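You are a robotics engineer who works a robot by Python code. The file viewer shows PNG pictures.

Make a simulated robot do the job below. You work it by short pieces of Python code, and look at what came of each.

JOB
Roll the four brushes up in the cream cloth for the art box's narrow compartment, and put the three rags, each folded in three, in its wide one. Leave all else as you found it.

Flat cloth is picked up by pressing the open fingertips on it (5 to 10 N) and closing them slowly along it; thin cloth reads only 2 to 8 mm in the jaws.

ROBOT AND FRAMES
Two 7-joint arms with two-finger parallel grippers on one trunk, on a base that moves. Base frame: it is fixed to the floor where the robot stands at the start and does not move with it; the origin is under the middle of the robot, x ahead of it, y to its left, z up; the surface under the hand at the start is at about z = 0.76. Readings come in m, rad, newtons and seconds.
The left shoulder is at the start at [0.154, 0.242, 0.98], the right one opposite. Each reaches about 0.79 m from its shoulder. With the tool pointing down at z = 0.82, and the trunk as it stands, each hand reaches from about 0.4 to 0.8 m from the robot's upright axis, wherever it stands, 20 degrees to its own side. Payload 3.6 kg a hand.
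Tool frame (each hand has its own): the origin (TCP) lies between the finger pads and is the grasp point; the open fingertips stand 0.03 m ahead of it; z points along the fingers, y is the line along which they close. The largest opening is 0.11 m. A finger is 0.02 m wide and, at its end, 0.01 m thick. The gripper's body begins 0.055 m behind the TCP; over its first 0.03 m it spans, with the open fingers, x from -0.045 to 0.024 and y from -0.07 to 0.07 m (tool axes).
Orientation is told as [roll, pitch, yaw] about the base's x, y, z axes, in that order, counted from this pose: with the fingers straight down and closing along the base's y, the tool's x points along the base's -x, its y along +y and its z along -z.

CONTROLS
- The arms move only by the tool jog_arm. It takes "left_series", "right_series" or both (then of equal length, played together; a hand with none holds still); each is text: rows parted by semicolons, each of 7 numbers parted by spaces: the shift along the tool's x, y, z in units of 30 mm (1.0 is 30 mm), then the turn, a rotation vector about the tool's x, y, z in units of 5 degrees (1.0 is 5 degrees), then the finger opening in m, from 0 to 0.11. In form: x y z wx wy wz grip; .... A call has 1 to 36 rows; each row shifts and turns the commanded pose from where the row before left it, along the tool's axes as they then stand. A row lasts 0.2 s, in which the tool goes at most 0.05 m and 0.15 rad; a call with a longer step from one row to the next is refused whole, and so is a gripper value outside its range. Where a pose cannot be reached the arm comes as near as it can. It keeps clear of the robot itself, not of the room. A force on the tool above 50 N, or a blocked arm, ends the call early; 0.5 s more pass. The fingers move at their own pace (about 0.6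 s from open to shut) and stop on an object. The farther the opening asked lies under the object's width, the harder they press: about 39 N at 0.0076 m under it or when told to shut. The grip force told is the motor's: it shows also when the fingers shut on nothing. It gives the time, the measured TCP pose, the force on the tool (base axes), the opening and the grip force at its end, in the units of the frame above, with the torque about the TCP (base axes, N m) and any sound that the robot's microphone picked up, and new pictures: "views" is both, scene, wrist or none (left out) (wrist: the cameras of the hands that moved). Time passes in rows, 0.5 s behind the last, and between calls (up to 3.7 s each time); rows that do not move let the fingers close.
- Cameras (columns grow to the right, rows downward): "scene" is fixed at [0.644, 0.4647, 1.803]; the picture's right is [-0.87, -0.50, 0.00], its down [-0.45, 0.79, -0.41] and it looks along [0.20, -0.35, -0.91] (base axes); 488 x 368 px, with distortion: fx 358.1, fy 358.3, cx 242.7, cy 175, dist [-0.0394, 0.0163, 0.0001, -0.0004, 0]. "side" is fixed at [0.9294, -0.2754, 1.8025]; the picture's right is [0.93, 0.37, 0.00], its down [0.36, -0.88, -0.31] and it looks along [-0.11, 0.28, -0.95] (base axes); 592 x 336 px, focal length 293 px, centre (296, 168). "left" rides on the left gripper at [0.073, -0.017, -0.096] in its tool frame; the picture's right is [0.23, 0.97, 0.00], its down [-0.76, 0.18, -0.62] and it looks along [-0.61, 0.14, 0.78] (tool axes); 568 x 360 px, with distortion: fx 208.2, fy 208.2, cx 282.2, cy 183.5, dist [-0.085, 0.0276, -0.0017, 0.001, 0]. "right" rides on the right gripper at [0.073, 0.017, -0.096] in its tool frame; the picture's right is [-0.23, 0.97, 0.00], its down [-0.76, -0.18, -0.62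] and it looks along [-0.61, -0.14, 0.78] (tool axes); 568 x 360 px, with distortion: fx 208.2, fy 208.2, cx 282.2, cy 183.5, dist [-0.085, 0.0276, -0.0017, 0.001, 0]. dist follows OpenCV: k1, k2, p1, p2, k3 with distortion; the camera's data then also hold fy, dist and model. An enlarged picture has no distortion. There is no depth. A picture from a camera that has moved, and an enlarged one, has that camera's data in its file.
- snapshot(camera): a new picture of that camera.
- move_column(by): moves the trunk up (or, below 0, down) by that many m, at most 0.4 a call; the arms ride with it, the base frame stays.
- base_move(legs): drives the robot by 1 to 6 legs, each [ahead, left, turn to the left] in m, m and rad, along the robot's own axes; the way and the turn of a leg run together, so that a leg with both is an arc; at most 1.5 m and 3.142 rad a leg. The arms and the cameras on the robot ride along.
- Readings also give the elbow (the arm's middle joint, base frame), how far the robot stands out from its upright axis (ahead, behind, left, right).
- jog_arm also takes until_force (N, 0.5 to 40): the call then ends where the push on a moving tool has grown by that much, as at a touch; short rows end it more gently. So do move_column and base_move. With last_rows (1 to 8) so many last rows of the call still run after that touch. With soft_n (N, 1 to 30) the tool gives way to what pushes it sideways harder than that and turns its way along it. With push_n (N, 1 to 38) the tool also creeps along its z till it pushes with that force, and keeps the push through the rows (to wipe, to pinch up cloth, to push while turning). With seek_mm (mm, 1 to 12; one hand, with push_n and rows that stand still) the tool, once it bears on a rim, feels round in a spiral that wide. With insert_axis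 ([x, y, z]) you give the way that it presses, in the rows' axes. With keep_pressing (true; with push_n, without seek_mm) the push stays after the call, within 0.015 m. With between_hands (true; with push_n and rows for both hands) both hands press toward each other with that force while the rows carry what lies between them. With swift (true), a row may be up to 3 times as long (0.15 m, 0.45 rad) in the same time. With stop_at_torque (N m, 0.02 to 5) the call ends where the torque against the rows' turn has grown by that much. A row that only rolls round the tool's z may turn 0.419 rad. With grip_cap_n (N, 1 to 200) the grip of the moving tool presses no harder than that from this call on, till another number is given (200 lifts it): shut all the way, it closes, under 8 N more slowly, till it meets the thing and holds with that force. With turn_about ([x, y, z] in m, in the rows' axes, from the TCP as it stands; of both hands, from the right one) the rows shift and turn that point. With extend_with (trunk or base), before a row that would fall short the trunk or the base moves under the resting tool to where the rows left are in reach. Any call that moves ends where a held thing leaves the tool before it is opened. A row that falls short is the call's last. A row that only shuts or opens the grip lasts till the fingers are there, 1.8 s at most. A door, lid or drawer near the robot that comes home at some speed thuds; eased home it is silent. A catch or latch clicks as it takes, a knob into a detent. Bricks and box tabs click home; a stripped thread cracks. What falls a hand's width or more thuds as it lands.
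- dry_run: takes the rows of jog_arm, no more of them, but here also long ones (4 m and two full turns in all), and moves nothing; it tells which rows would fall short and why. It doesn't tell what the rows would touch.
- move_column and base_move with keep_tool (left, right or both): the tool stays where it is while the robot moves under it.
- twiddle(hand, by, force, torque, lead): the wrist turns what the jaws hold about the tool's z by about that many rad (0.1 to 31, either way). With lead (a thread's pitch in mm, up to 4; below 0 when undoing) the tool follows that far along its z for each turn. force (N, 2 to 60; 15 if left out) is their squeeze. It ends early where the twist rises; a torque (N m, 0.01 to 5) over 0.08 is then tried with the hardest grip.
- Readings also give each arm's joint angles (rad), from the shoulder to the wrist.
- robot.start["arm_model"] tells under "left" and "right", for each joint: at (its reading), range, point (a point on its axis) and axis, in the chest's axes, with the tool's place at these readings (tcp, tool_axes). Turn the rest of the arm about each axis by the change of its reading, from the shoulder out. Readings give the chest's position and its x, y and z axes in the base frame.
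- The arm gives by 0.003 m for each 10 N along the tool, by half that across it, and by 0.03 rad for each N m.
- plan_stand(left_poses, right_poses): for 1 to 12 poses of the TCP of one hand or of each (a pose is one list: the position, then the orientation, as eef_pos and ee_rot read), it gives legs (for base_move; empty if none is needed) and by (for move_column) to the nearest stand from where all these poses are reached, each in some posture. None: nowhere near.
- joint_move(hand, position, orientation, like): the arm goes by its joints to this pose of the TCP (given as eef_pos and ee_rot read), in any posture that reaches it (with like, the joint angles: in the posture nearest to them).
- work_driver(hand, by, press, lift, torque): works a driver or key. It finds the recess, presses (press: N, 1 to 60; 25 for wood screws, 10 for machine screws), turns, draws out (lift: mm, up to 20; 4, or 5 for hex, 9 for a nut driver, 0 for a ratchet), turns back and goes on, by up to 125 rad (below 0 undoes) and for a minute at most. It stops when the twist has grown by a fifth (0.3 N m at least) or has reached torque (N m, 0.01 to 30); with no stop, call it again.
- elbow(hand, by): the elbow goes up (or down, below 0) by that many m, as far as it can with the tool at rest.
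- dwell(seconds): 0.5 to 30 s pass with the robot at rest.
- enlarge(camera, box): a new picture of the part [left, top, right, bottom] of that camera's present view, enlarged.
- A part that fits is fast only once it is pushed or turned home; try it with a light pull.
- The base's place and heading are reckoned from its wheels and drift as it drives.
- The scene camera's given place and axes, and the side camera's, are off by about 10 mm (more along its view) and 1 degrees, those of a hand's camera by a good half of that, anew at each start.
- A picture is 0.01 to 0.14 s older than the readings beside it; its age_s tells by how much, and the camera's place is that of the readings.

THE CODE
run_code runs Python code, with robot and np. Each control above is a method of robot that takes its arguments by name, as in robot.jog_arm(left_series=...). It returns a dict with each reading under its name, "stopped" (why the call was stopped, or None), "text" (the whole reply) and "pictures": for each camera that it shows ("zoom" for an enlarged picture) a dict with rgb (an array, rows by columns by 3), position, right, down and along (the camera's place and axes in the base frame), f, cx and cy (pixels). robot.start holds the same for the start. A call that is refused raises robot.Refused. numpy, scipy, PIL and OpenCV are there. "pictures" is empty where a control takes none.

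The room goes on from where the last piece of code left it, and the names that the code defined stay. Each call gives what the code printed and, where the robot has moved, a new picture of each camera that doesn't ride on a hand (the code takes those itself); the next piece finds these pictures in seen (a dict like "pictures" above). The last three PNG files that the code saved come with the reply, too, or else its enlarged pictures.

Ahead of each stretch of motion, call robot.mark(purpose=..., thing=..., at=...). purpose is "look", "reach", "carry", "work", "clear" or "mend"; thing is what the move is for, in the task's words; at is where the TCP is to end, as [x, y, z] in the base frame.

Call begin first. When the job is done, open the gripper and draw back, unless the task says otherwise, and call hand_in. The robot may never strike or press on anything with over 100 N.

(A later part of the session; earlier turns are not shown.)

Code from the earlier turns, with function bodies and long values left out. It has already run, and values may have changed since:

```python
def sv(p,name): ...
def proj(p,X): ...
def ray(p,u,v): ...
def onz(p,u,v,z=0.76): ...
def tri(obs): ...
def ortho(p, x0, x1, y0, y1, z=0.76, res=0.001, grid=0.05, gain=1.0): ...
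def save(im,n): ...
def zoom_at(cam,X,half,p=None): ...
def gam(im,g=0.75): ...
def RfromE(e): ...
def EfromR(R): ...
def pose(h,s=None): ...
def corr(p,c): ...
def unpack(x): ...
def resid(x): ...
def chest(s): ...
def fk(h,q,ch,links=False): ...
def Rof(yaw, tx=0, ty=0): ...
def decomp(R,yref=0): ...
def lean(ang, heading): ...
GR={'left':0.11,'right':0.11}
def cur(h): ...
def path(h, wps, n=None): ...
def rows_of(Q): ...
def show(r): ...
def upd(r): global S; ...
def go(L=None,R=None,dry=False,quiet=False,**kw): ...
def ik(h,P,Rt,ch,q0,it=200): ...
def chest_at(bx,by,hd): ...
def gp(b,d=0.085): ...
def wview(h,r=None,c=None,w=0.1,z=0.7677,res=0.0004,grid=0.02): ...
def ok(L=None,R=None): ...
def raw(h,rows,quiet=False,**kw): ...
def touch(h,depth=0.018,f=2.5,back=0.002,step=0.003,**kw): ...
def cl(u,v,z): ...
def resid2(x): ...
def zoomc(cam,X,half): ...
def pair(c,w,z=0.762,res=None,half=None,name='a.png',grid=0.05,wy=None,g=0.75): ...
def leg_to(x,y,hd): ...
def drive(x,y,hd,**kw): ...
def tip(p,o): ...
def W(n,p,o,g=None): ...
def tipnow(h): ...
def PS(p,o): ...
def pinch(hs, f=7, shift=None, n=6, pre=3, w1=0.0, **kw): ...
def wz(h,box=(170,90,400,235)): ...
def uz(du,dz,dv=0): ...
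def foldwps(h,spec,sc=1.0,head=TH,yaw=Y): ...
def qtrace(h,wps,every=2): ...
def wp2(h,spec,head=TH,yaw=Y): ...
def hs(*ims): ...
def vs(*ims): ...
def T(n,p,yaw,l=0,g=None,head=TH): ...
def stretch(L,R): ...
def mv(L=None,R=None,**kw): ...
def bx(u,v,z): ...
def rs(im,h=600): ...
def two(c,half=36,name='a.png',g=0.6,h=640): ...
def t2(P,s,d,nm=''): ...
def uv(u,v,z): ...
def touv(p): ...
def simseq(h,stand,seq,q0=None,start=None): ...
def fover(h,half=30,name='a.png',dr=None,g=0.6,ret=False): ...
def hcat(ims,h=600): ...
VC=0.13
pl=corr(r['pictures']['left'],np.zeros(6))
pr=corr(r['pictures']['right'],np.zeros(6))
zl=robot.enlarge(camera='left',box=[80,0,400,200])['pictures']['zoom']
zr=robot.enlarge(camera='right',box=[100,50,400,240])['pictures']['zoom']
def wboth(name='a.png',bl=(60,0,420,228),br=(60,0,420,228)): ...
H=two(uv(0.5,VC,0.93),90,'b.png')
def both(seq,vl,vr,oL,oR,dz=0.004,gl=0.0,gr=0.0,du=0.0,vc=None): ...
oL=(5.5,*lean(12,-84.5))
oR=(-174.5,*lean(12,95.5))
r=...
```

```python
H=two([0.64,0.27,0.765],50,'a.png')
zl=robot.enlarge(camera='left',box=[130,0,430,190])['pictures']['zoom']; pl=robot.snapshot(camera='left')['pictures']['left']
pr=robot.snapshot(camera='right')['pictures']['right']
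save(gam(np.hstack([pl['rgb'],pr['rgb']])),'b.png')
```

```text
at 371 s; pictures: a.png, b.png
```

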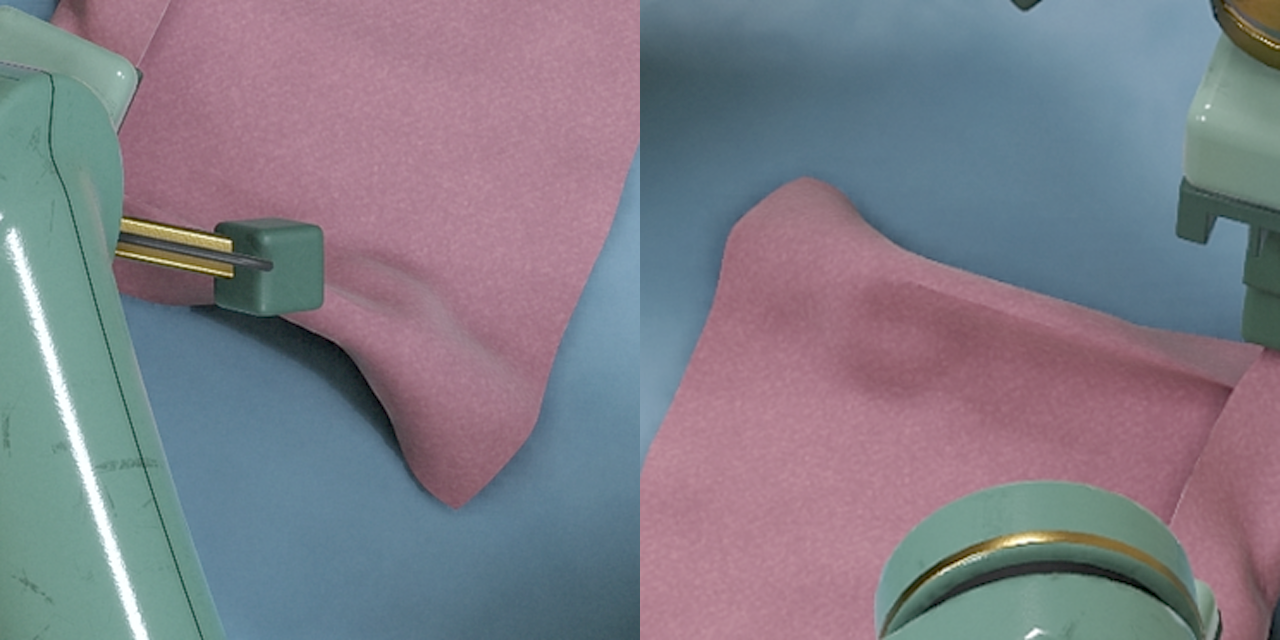

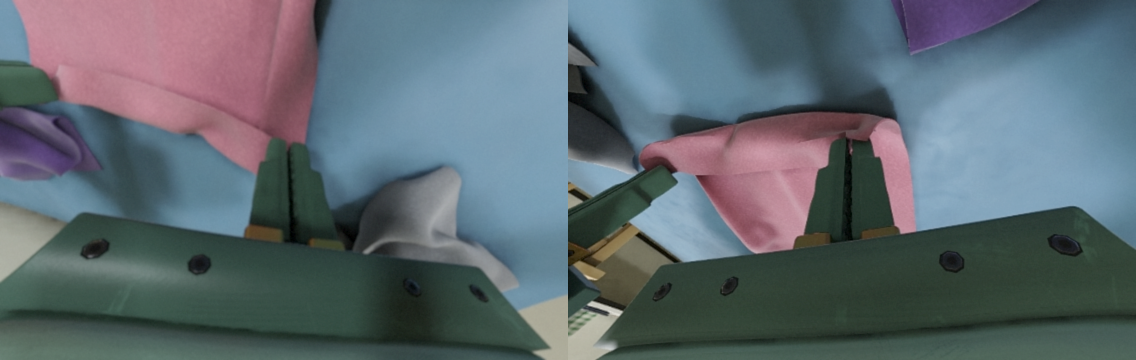

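```python
VC=0.09
robot.mark(purpose='work',thing='pink rag',at=uv(0.78,VC,0.81).tolist())
L=[W(5,uv(0.768,0.10+0.09,0.782),oL,0.0),W(9,uv(0.78,VC+0.092,0.780),oL,0.0)]
R=[W(5,uv(0.772,0.10-0.089,0.786),oR,0.0),W(9,uv(0.782,VC-0.09,0.784),oR,0.0)]
r=mv(L=L,R=R,views='wrist')
save(gam(np.hstack([r['pictures']['left']['rgb'],r['pictures']['right']['rgb']])),'a.png'); pair((0.66,0.16),0.17,name='b.png')
```

```text
t=372.8 stopped=None base [0.1013, 0.1409, 0.207]
  left [0.7579 0.2621 0.8097] [  5.2 -11.8  -1.3] F [0.1, 0.0, -0.4] w 0.0022 gf 38.7 q [ 1.95  0.06 -1.49  0.97  2.22 -1.79  1.34]
  right [0.7799 0.0684 0.8138] [-174.5   11.9    1.1] F [-0.1, -0.1, -0.1] w 0.0022 gf 4.8 q [ 2.    0.7  -1.57  1.45 -1.94  1.74  0.32]
  > left joints allow a turn about the tool's z of: [4.538, -1.92] | right joints allow a turn about the tool's z of: [2.793, -3.316]
at 373 s; pictures: scene, side, a.png, b.png
```

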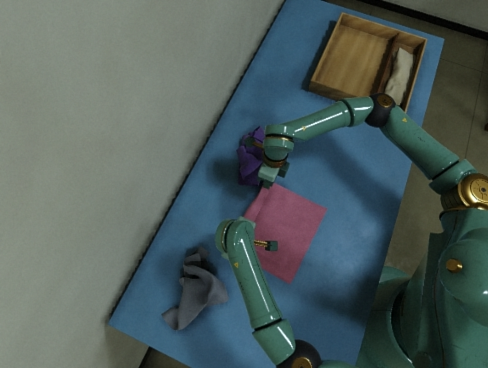

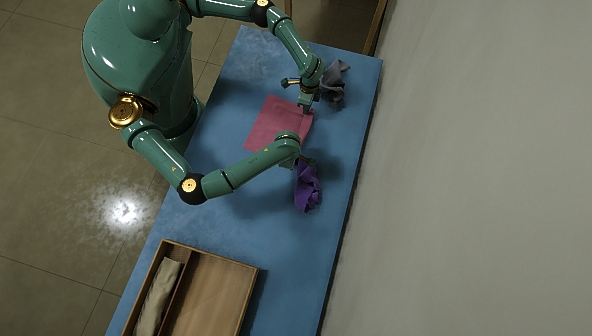

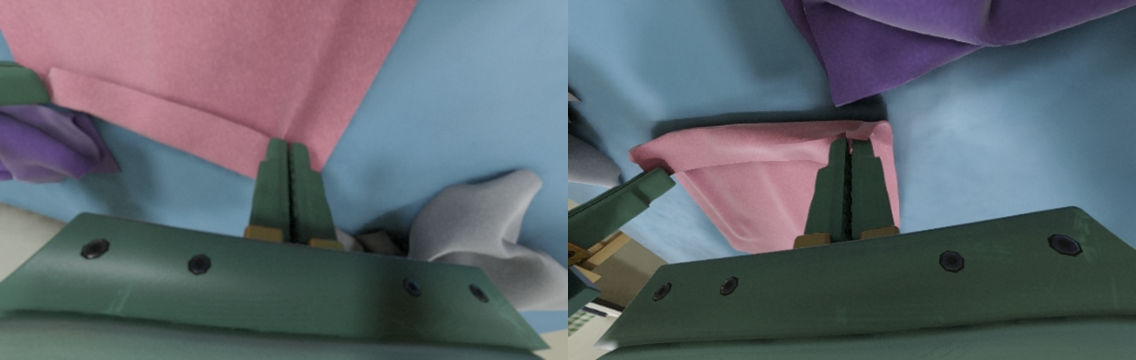

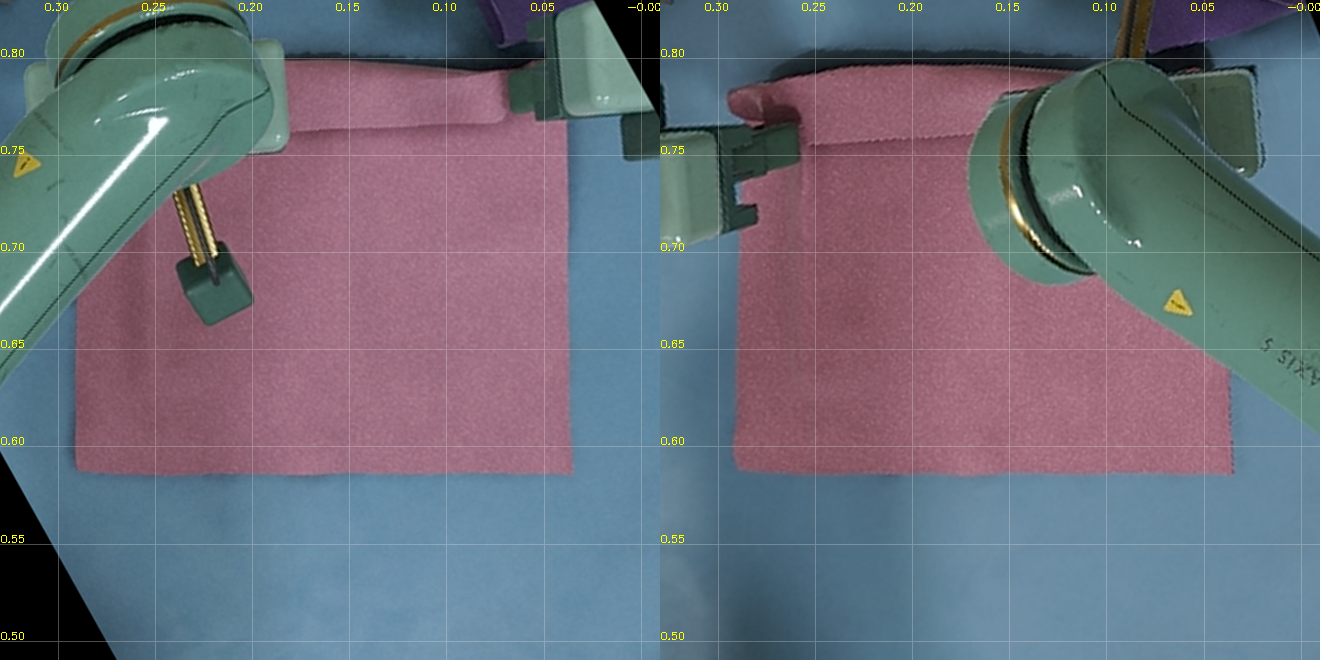

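```python
robot.mark(purpose='work',thing='pink rag',at=[0.68,0.164,0.795])
def o_(yaw,l,hd): return (yaw,*lean(l,hd))
L=[W(3,(0.745,0.255,0.80),o_(4,9,-86),0.0),W(7,(0.705,0.254,0.797),o_(2,5,-88),0.0),W(11,(0.679,0.254,0.775),o_(0,2,-90),0.0),W(13,(0.675,0.254,0.7635),o_(0,0,0),0.0)]
R=[W(3,(0.762,0.075,0.805),o_(-176,9,94),0.0),W(7,(0.719,0.074,0.802),o_(-178,5,92),0.0),W(11,(0.690,0.074,0.780),o_(-180,2,90),0.0),W(13,(0.686,0.074,0.7685),o_(-180,0,0),0.0)]
r=mv(L=L,R=R,views='wrist')
wboth('a.png',(100,40,460,268),(100,40,460,268)); pair((0.68,0.16),0.16,name='b.png',grid=0.02)
```

```text
t=375.8 stopped=None base [0.1013, 0.1409, 0.207]
  left [0.6761 0.2532 0.7934] [ 0.2 -0.   0.5] F [0.1, -0.4, 0.1] w 0.0022 gf 38.8 q [ 2.01  0.15 -1.63  1.4   2.23 -1.86  1.64]
  right [0.6857 0.0734 0.7978] [-179.8   -0.1   -0. ] F [-0.2, -0.1, 0.0] w 0.0022 gf 4.9 q [ 2.04  0.74 -1.65  1.86 -2.11  1.86  0.74]
  > left joints allow a turn about the tool's z of: [5.061, -1.92] | right joints allow a turn about the tool's z of: [2.618, -3.84]
at 376 s; pictures: scene, side, a.png, b.png
```

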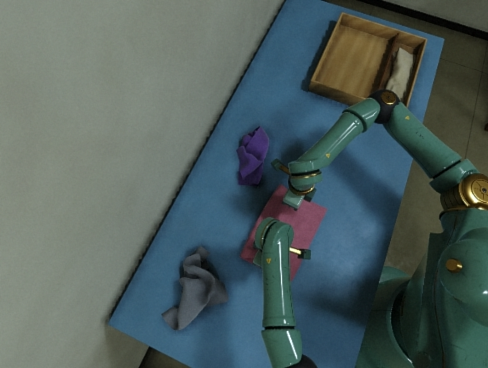

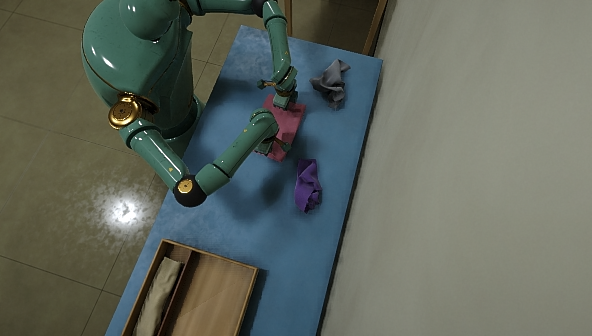

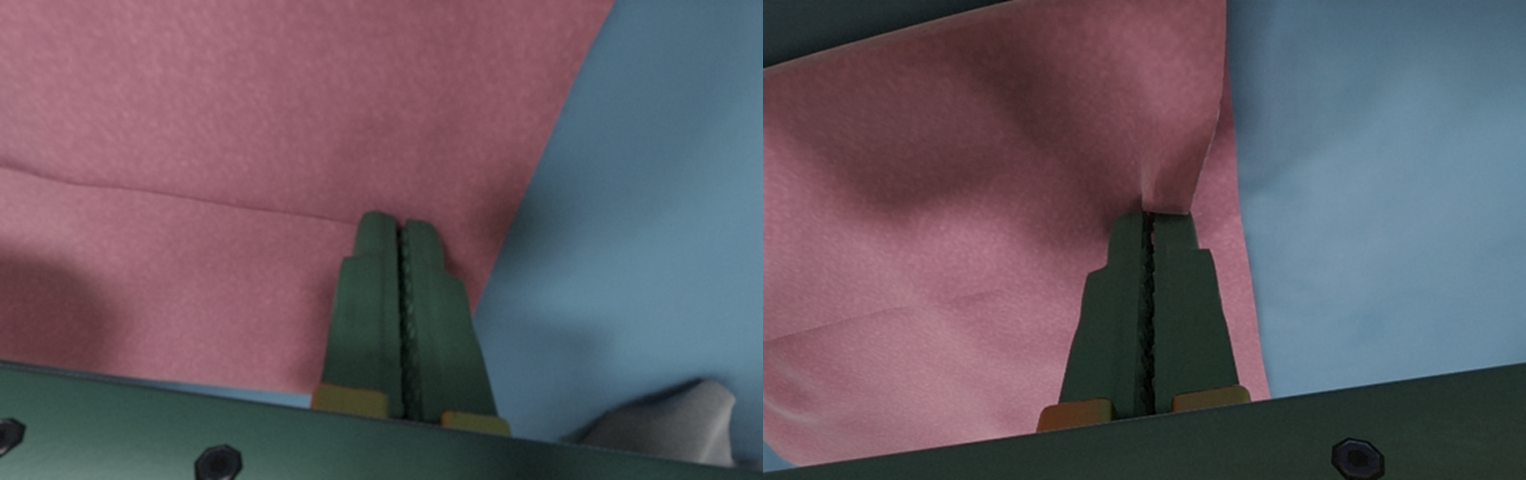

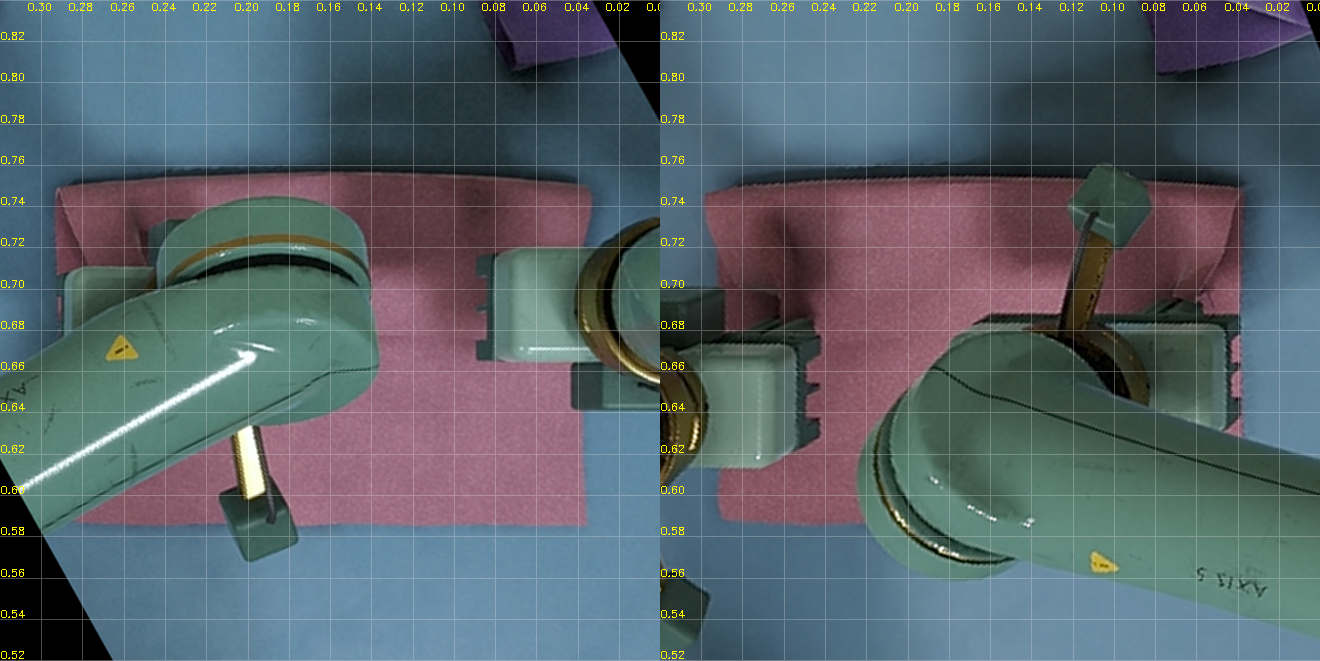

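```python
def spread(spec,f=2.0,n=5,pre=2,**kw):
    # spec: hand -> (opening, world xy shift)
    a={}
    for h,(w1,sh) in spec.items():
        R=pose(h)[1]; d=R.T@np.r_[sh,0]/n/0.03; w0=0.004
        rows=[[0,0,0,0,0,0,GR[h]]]*pre+[[*d,0,0,0,w0+(w1-w0)*(i+1)/n] for i in range(n)]+[[0,0,0,0,0,0,w1]]
        a[h+'_series']='; '.join(' '.join('%.4f'%x for x in w) for w in rows); GR[h]=w1
    r=robot.jog_arm(**a,push_n=f,**kw); upd(r); show(r); return r
robot.mark(purpose='clear',thing='pink rag',at=[0.60,0.164,0.83])
r=spread({'left':(0.028,(0,0.011)),'right':(0.020,(0,-0.007))},grip_cap_n=200)
robot.mark(purpose='reach',thing='pink rag',at=[0.591,0.164,0.79])
tl,tr=tipnow('left'),tipnow('right')
r=mv(L=[W(2,tl+[0,0,0.018],(0,0,0),0.028),W(5,(0.64,0.265,0.805),(0,0,0),0.032),W(8,(0.592,0.264,0.795),(0,0,0),0.034)],
     R=[W(2,tr+[0,0,0.018],(-180,0,0),0.020),W(5,(0.645,0.07,0.81),(-180,0,0),0.03),W(8,(0.592,0.072,0.80),(-180,0,0),0.034)],views='wrist')
a,pl=wview('left',r,w=0.06,z=0.758,res=0.0002); b,pr=wview('right',r,w=0.06,z=0.763,res=0.0002)
save(hcat([a,b]),'a.png'); pair((0.68,0.16),0.16,name='b.png',grid=0.02)
```

```text
t=377.7 stopped=None base [0.1013, 0.1409, 0.207]
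  left [0.6754 0.265  0.7904] [0.3 0.1 0.3] F [0.0, -0.2, 0.1] w 0.0281 gf 0.1 q [ 2.    0.18 -1.63  1.43  2.21 -1.85  1.63]
  right [0.6861 0.0668 0.7946] [-179.8    0.1    0.1] F [-0.4, 0.3, 1.3] w 0.02 gf 0.1 q [ 2.03  0.76 -1.65  1.87 -2.11  1.85  0.73]
  > left joints allow a turn about the tool's z of: [5.061, -1.92] | right joints allow a turn about the tool's z of: [2.618, -3.84]
t=380.1 stopped=None base [0.1013, 0.1409, 0.207]
  left [0.592  0.263  0.8256] [ 0.   0.  -0.2] F [0.2, 0.0, 0.2] w 0.034 gf 0.1 q [ 2.14  0.3  -1.66  1.83  2.29 -1.81  1.87]
  right [0.5922 0.072  0.8297] [-180.2   -0.    -0.2] F [0.0, -0.2, 0.0] w 0.0329 gf 0.1 q [ 2.08  0.8  -1.56  2.22 -2.09  1.95  1.  ]
  > left joints allow a turn about the tool's z of: [5.585, -1.92] | right joints allow a turn about the tool's z of: [2.443, -4.014]
at 380 s; pictures: scene, side, a.png, b.png
```

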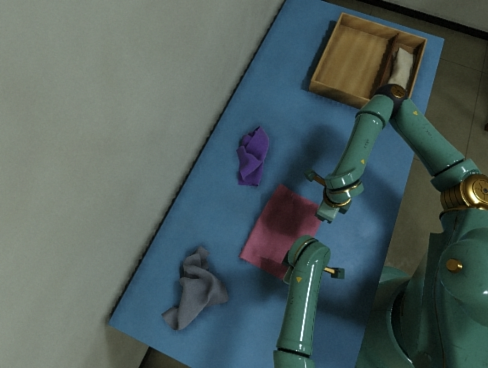

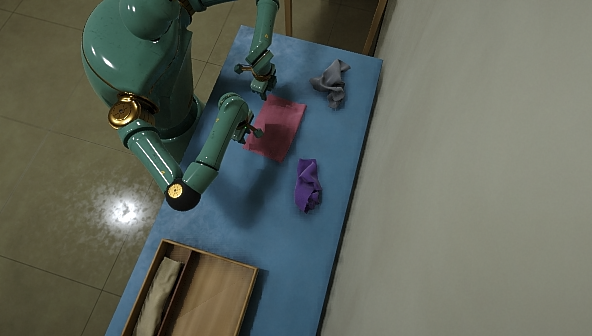

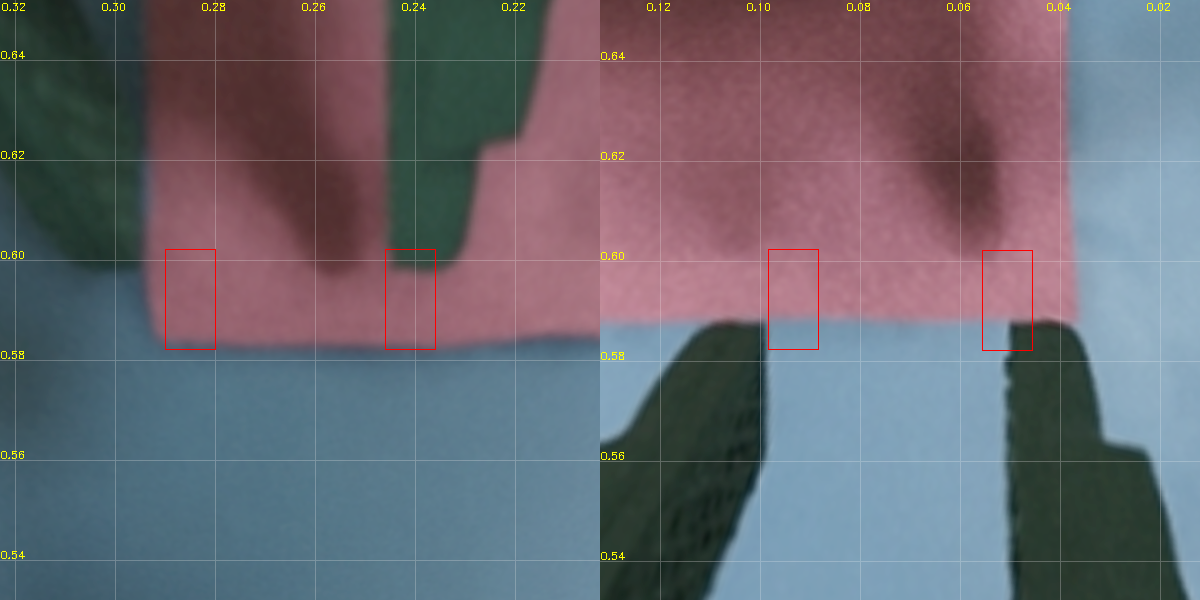

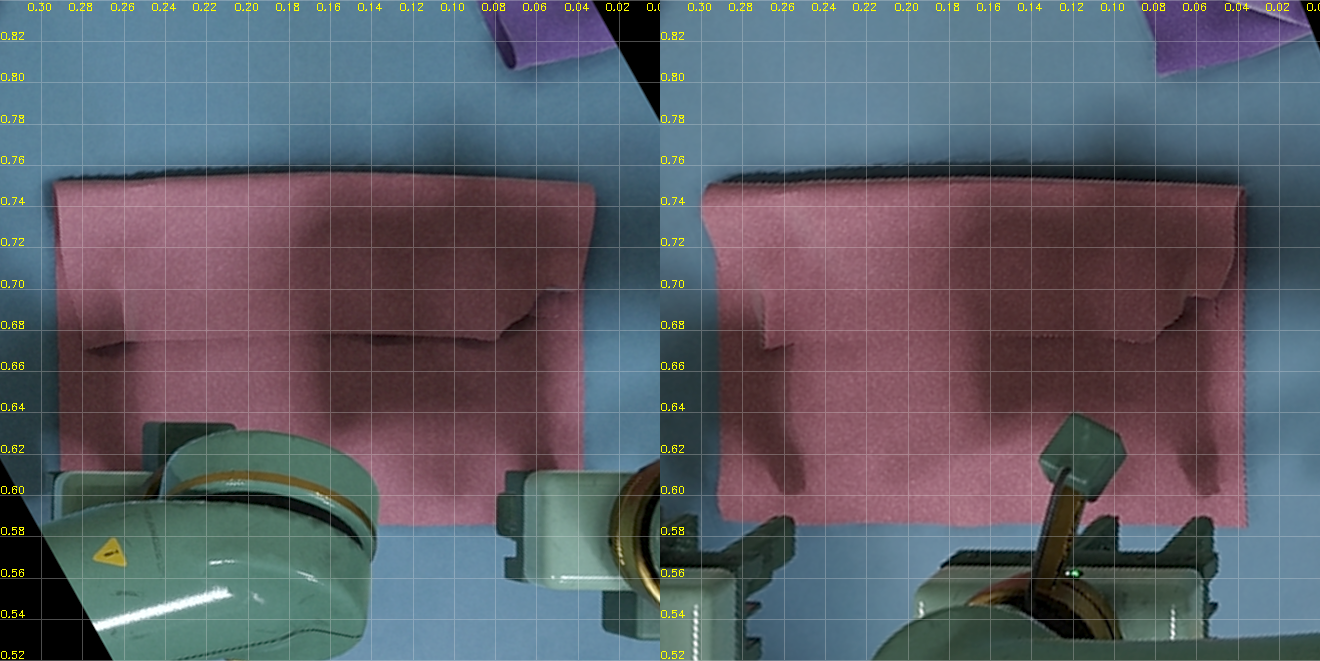

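```python
H1=two([0.69,0.06,0.762],20,'a.png',g=0.55); H2=two([0.69,0.27,0.762],20,'b.png',g=0.55)
zl=robot.enlarge(camera='right',box=[200,0,420,140])['pictures']['zoom']; save(gam(zl['rgb']),'c.png')
```

```text
at 380 s; pictures: a.png, b.png, c.png
```

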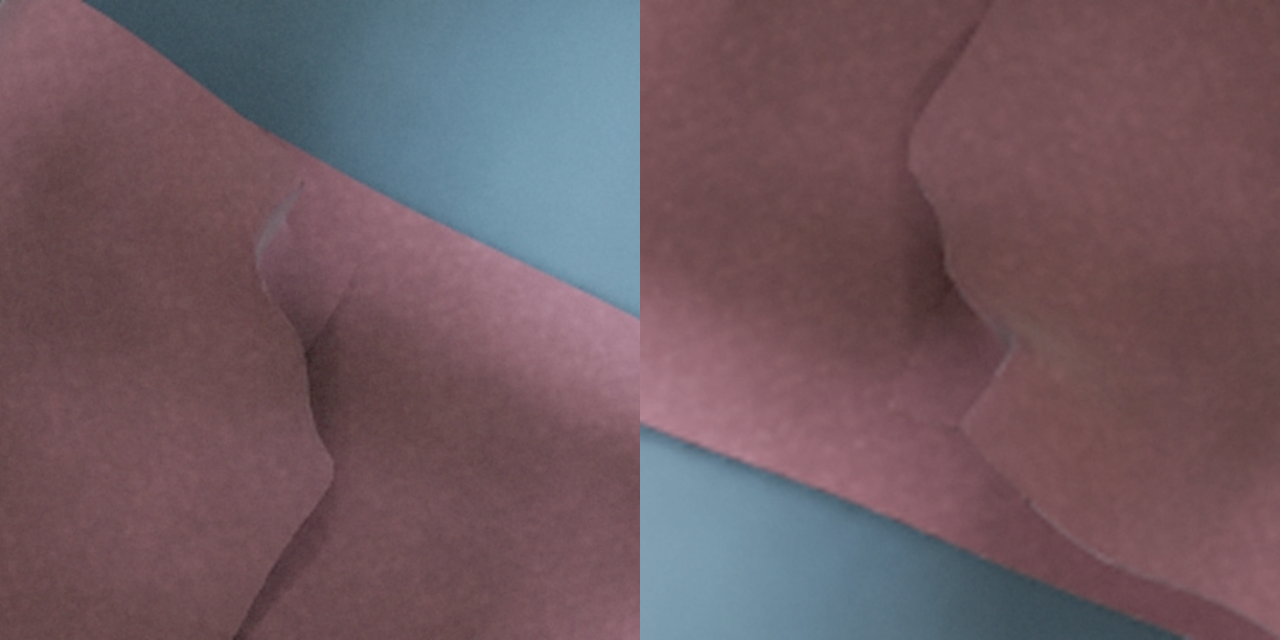

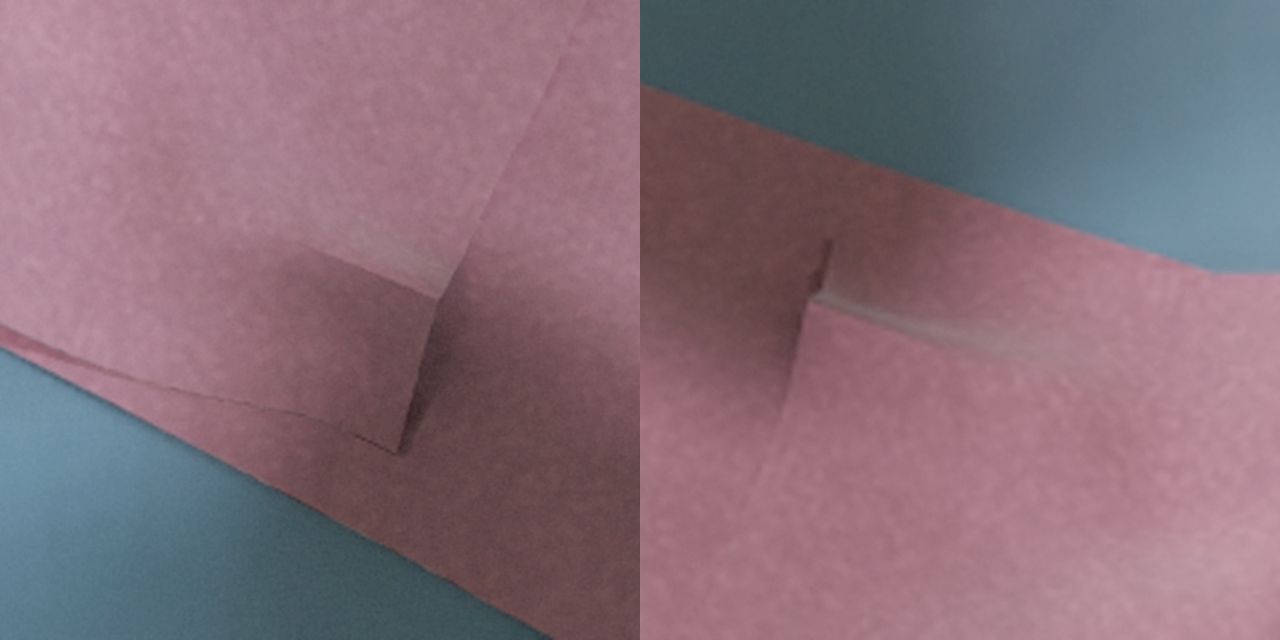

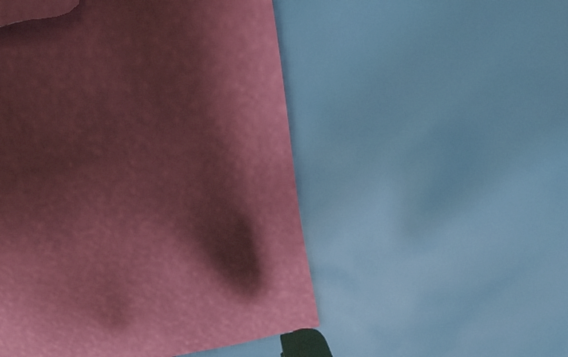

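```python
for sp in (0.172,0.165,0.158):
    print(sp, ok(L=[W(4,(0.586,0.165+sp/2,0.765),(0,0,0),0.0)],R=[W(4,(0.586,0.165-sp/2,0.77),(-180,0,0),0.0)]))
for ln in (20,30,40):
    oL=(0,*(np.array(lean(ln,180))+lean(4,-90))); oR=(-180,*(np.array(lean(ln,180))+lean(4,90)))
    print(ln, ok(L=[W(12,(0.725,0.248,0.795),oL,0.0)],R=[W(12,(0.725,0.082,0.80),oR,0.0)]))
```

```text
0.172 True
0.165 True
0.158 True
left hand would fall short: row 11, 12 (row 11: the arm is stretched; short by 0.005 m and 0.017 rad; the last pose is in reach with the trunk moved by -0.05 m; with extend_with the robot looks for a place from which the rows are in reach)
20 False
left hand would fall short: row 9, 10, 11, 12 (row 9: joint 5 at its end (1 is at the shoulder); short by 0.005 m and 0.017 rad; no clear posture reaches the last pose from here; it does with the base 0.2 m ahead and 0.0 to the left; it does with the tool turned by [0.017, -0.524, 0.035] rad about the base axes; with extend_with the robot looks for a place from which the rows are in reach)
30 False
left hand would fall short: row 8, 9, 10, 11, 12 (row 8: joint 5, 6 at its end (1 is at the shoulder); short by 0.005 m and 0.017 rad; no clear posture reaches the last pose from here; it does with the base 0.2 m ahead and 0.0 to the left; with extend_with the robot looks for a place from which the rows are in reach)
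40 False
at 380 s; pictures: scene, side
```

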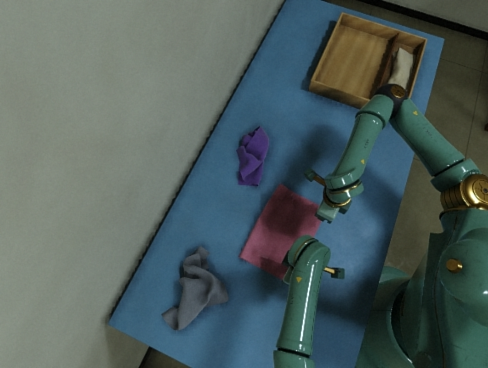

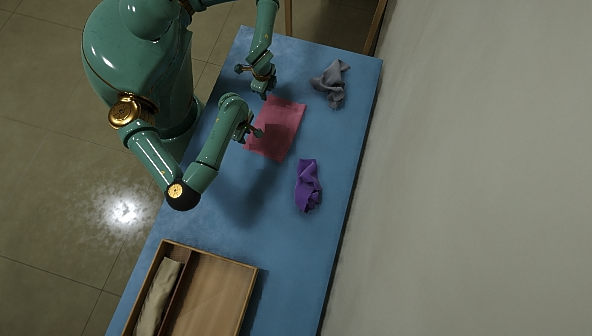

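```python
r=mv(L=[W(5,(0.5845,0.2645,0.760),(0,0,0),0.034)],R=[W(5,(0.584,0.0655,0.765),(-180,0,0),0.035)],views='wrist')
a,pl=wview('left',r,w=0.05,z=0.758,res=0.0002); b,pr=wview('right',r,w=0.05,z=0.763,res=0.0002)
save(hcat([a,b]),'a.png'); wboth('b.png',(190,90,390,217),(190,90,390,217))
```

```text
t=381.5 stopped=None base [0.1013, 0.1409, 0.207]
  left [0.5847 0.2646 0.7897] [-0.1  0.   0. ] F [0.3, 0.0, 0.3] w 0.034 gf 0.1 q [ 2.06  0.31 -1.69  1.87  2.19 -1.76  1.88]
  right [0.5834 0.0655 0.7947] [-179.7    0.     0. ] F [-0.1, -0.2, 0.0] w 0.0329 gf 0.0 q [ 2.    0.83 -1.6   2.26 -2.15  1.89  1.04]
  > left joints allow a turn about the tool's z of: [5.411, -1.92] | right joints allow a turn about the tool's z of: [2.443, -4.189]
at 382 s; pictures: scene, side, a.png, b.png
```

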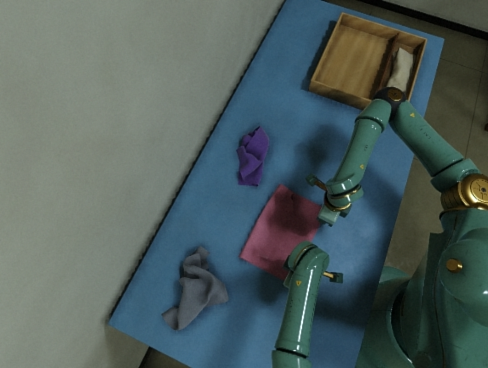

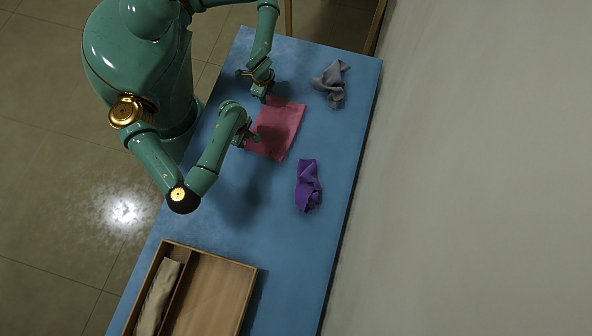

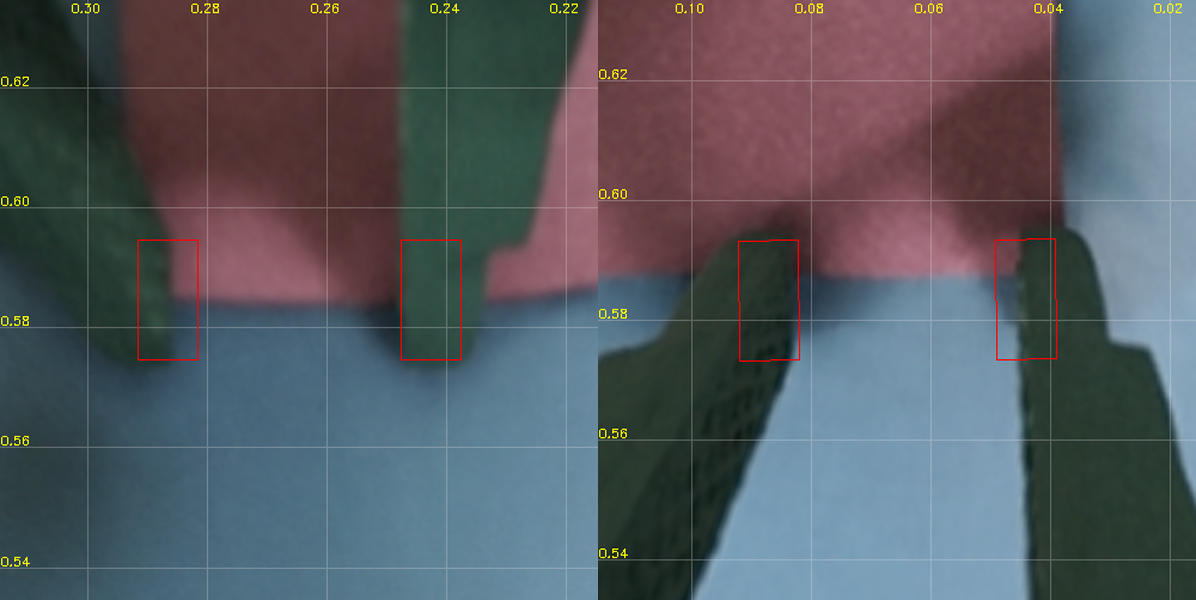

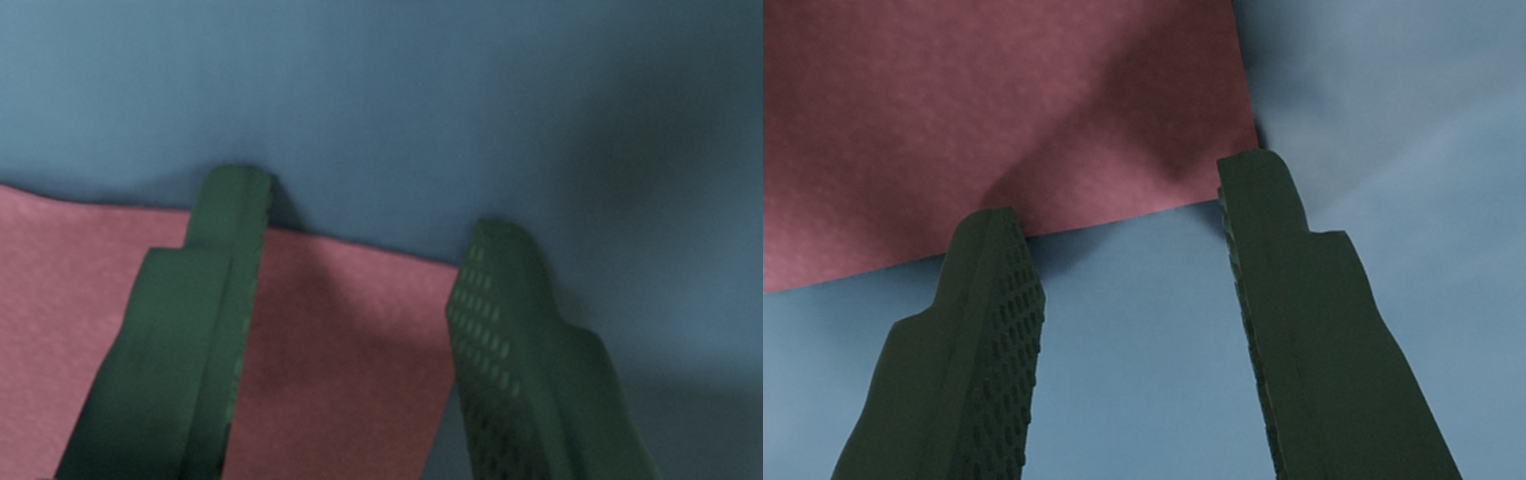

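```python
r=pinch(['left','right'],f=7,pre=3,n=9,shift={'left':(0,-0.016),'right':(0,0.016)})
wboth('b.png',(190,90,390,217),(190,90,390,217))
```

```text
t=384.5 stopped=None base [0.1013, 0.1409, 0.207]
  left [0.5838 0.2488 0.789 ] [-0.2  0.3 -0. ] F [0.4, 1.7, 5.9] w 0.0019 gf 28.6 q [ 2.07  0.26 -1.69  1.84  2.19 -1.75  1.9 ]
  right [0.5829 0.0818 0.7924] [-179.7   -0.1   -0.3] F [-0.3, -2.3, 8.3] w 0.0022 gf 20.3 q [ 1.99  0.77 -1.6   2.24 -2.17  1.89  1.07]
  > left joints allow a turn about the tool's z of: [5.411, -1.92] | right joints allow a turn about the tool's z of: [2.443, -4.189]
at 385 s; pictures: scene, side, b.png
```

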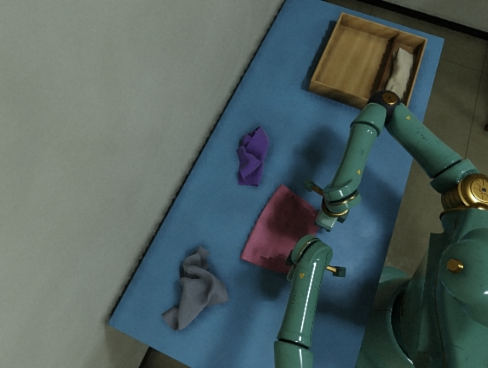

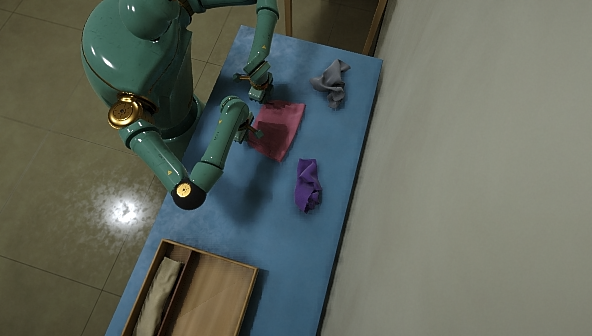

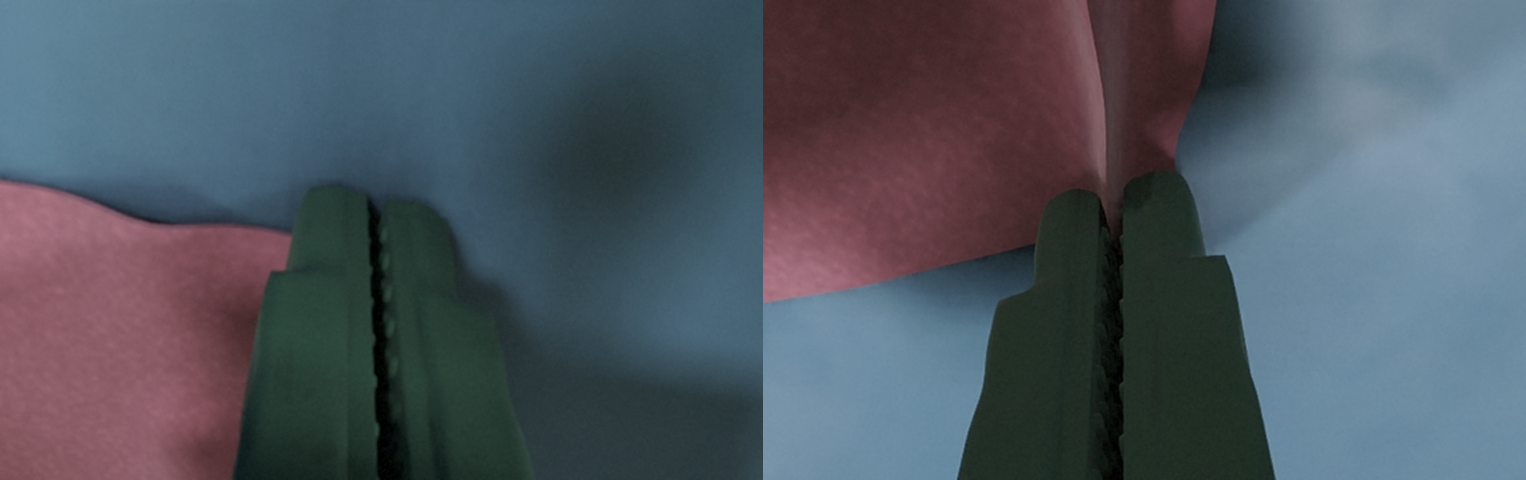

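```python
robot.mark(purpose='work',thing='pink rag',at=[0.72,0.165,0.825])
seq=[(3,0.595,0.787,2),(6,0.63,0.812,6),(9,0.672,0.815,10),(13,0.715,0.797,15)]
L=[W(n,(x,0.2485,z),(0,*lean(l,180)),0.0) for n,x,z,l in seq]; R=[W(n,(x-0.001,0.082,z+0.004),(-180,*lean(l,180)),0.0) for n,x,z,l in seq]
r=mv(L=L,R=R,views='wrist')
wboth('a.png',(100,20,460,248),(100,20,460,248)); pair((0.70,0.16),0.16,name='b.png',grid=0.02)
```

```text
t=387.6 stopped=None base [0.1013, 0.1409, 0.207]
  left [0.7238 0.2485 0.8221] [-0.  -0.1 15. ] F [-0.1, -0.2, 0.1] w 0.0019 gf 28.5 q [ 2.02 -0.18 -1.61  0.61  2.62 -2.27  1.43]
  right [0.7227 0.0815 0.8261] [-180.2    0.3   15.6] F [-0.4, -0.5, -0.2] w 0.0022 gf 21.0 q [ 2.09  0.58 -1.68  1.43 -1.92  2.07  0.36]
  > left joints allow a turn about the tool's z of: [4.712, -1.571] | right joints allow a turn about the tool's z of: [3.142, -3.316]
at 388 s; pictures: scene, side, a.png, b.png
```

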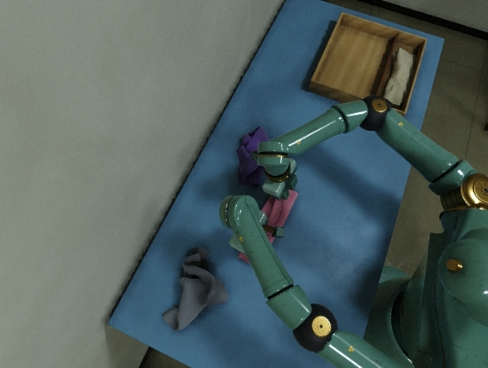

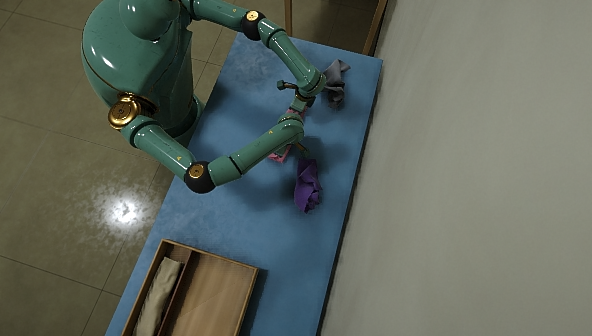

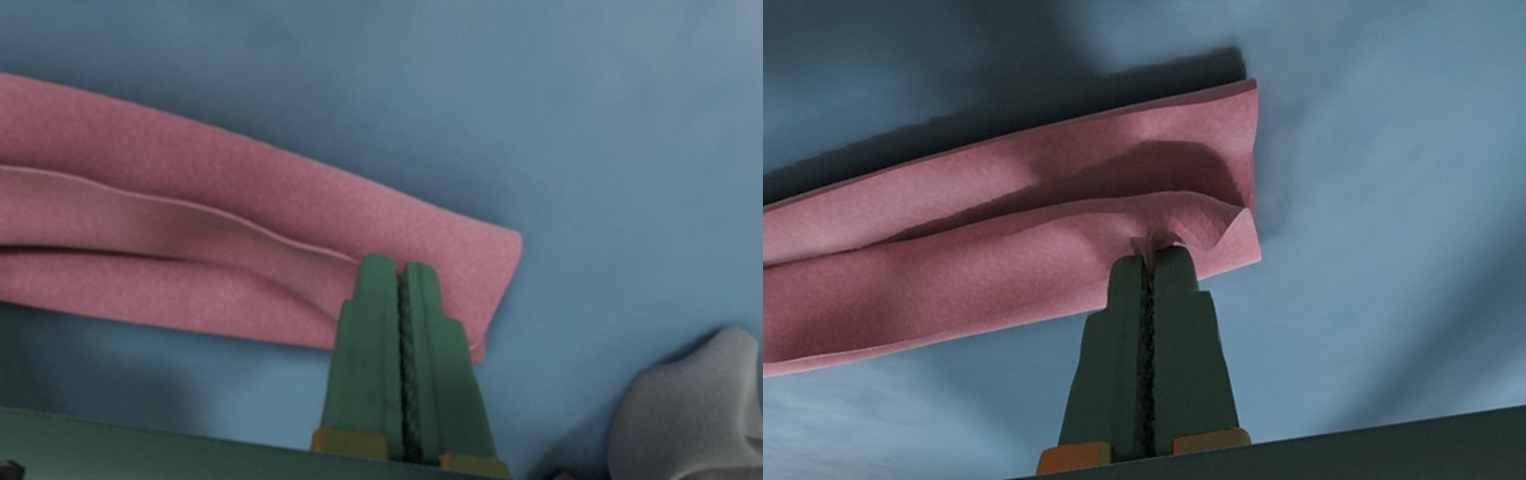

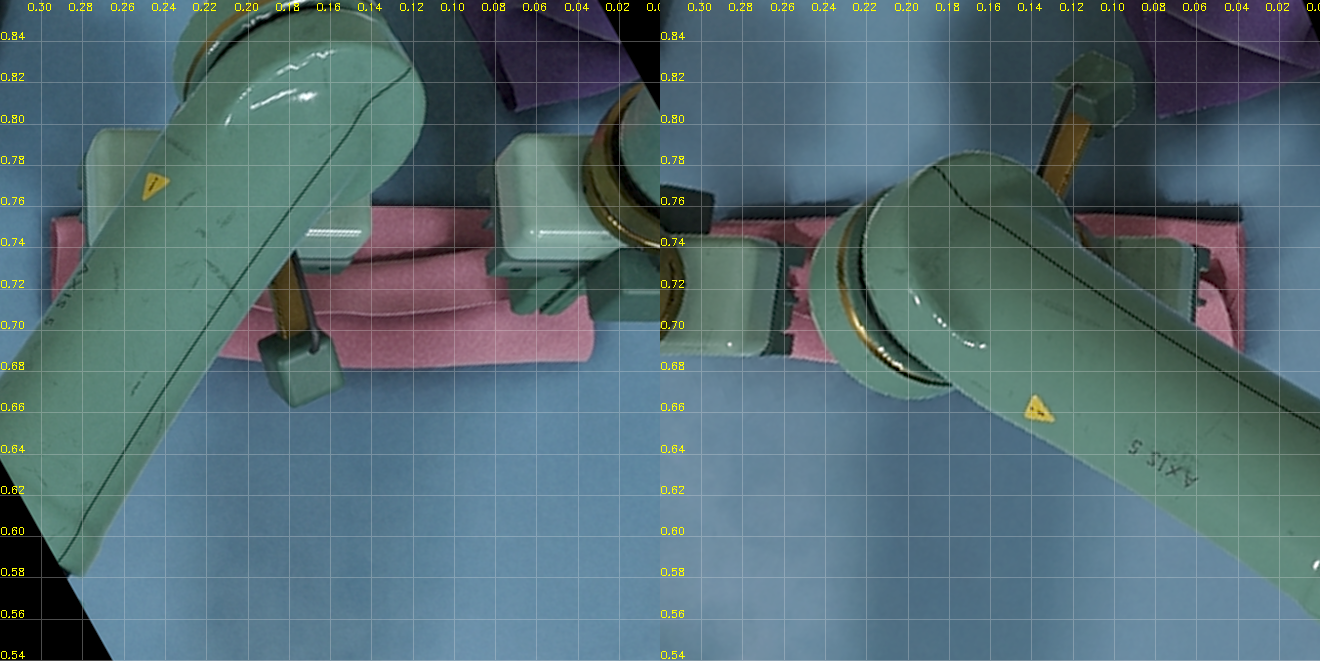

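```python
robot.mark(purpose='clear',thing='pink rag',at=[0.715,0.165,0.86])
o15=lean(15,180)
L=[W(1,(0.715,0.2485,0.797),(0,*o15),0.03),W(3,(0.714,0.254,0.80),(0,*o15),0.04),W(7,(0.70,0.275,0.84),(-10,*lean(5,180)),0.04)]
R=[W(1,(0.714,0.082,0.801),(-180,*o15),0.03),W(3,(0.713,0.076,0.804),(-180,*o15),0.04),W(7,(0.70,0.055,0.845),(-190,*lean(5,180)),0.04)]
r=mv(L=L,R=R,views='wrist')
wboth('a.png',(60,0,460,254),(60,0,460,254)); pair((0.72,0.16),0.16,name='b.png',grid=0.02)
```

```text
t=389.5 stopped=None base [0.1013, 0.1409, 0.207]
  left [0.7024 0.2754 0.8708] [-9.7 -0.3  5.1] F [0.4, 0.1, -0.2] w 0.04 gf 0.0 q [ 2.1   0.1  -1.53  1.14  2.5  -2.15  1.44]
  right [0.7028 0.0547 0.8749] [-189.8   -0.1    4.7] F [-0.2, -0.1, 0.1] w 0.0402 gf 0.1 q [ 2.19  0.74 -1.63  1.71 -2.01  2.07  0.66]
  > left joints allow a turn about the tool's z of: [4.887, -1.92] | right joints allow a turn about the tool's z of: [2.793, -3.665]
at 389 s; pictures: scene, side, a.png, b.png
```

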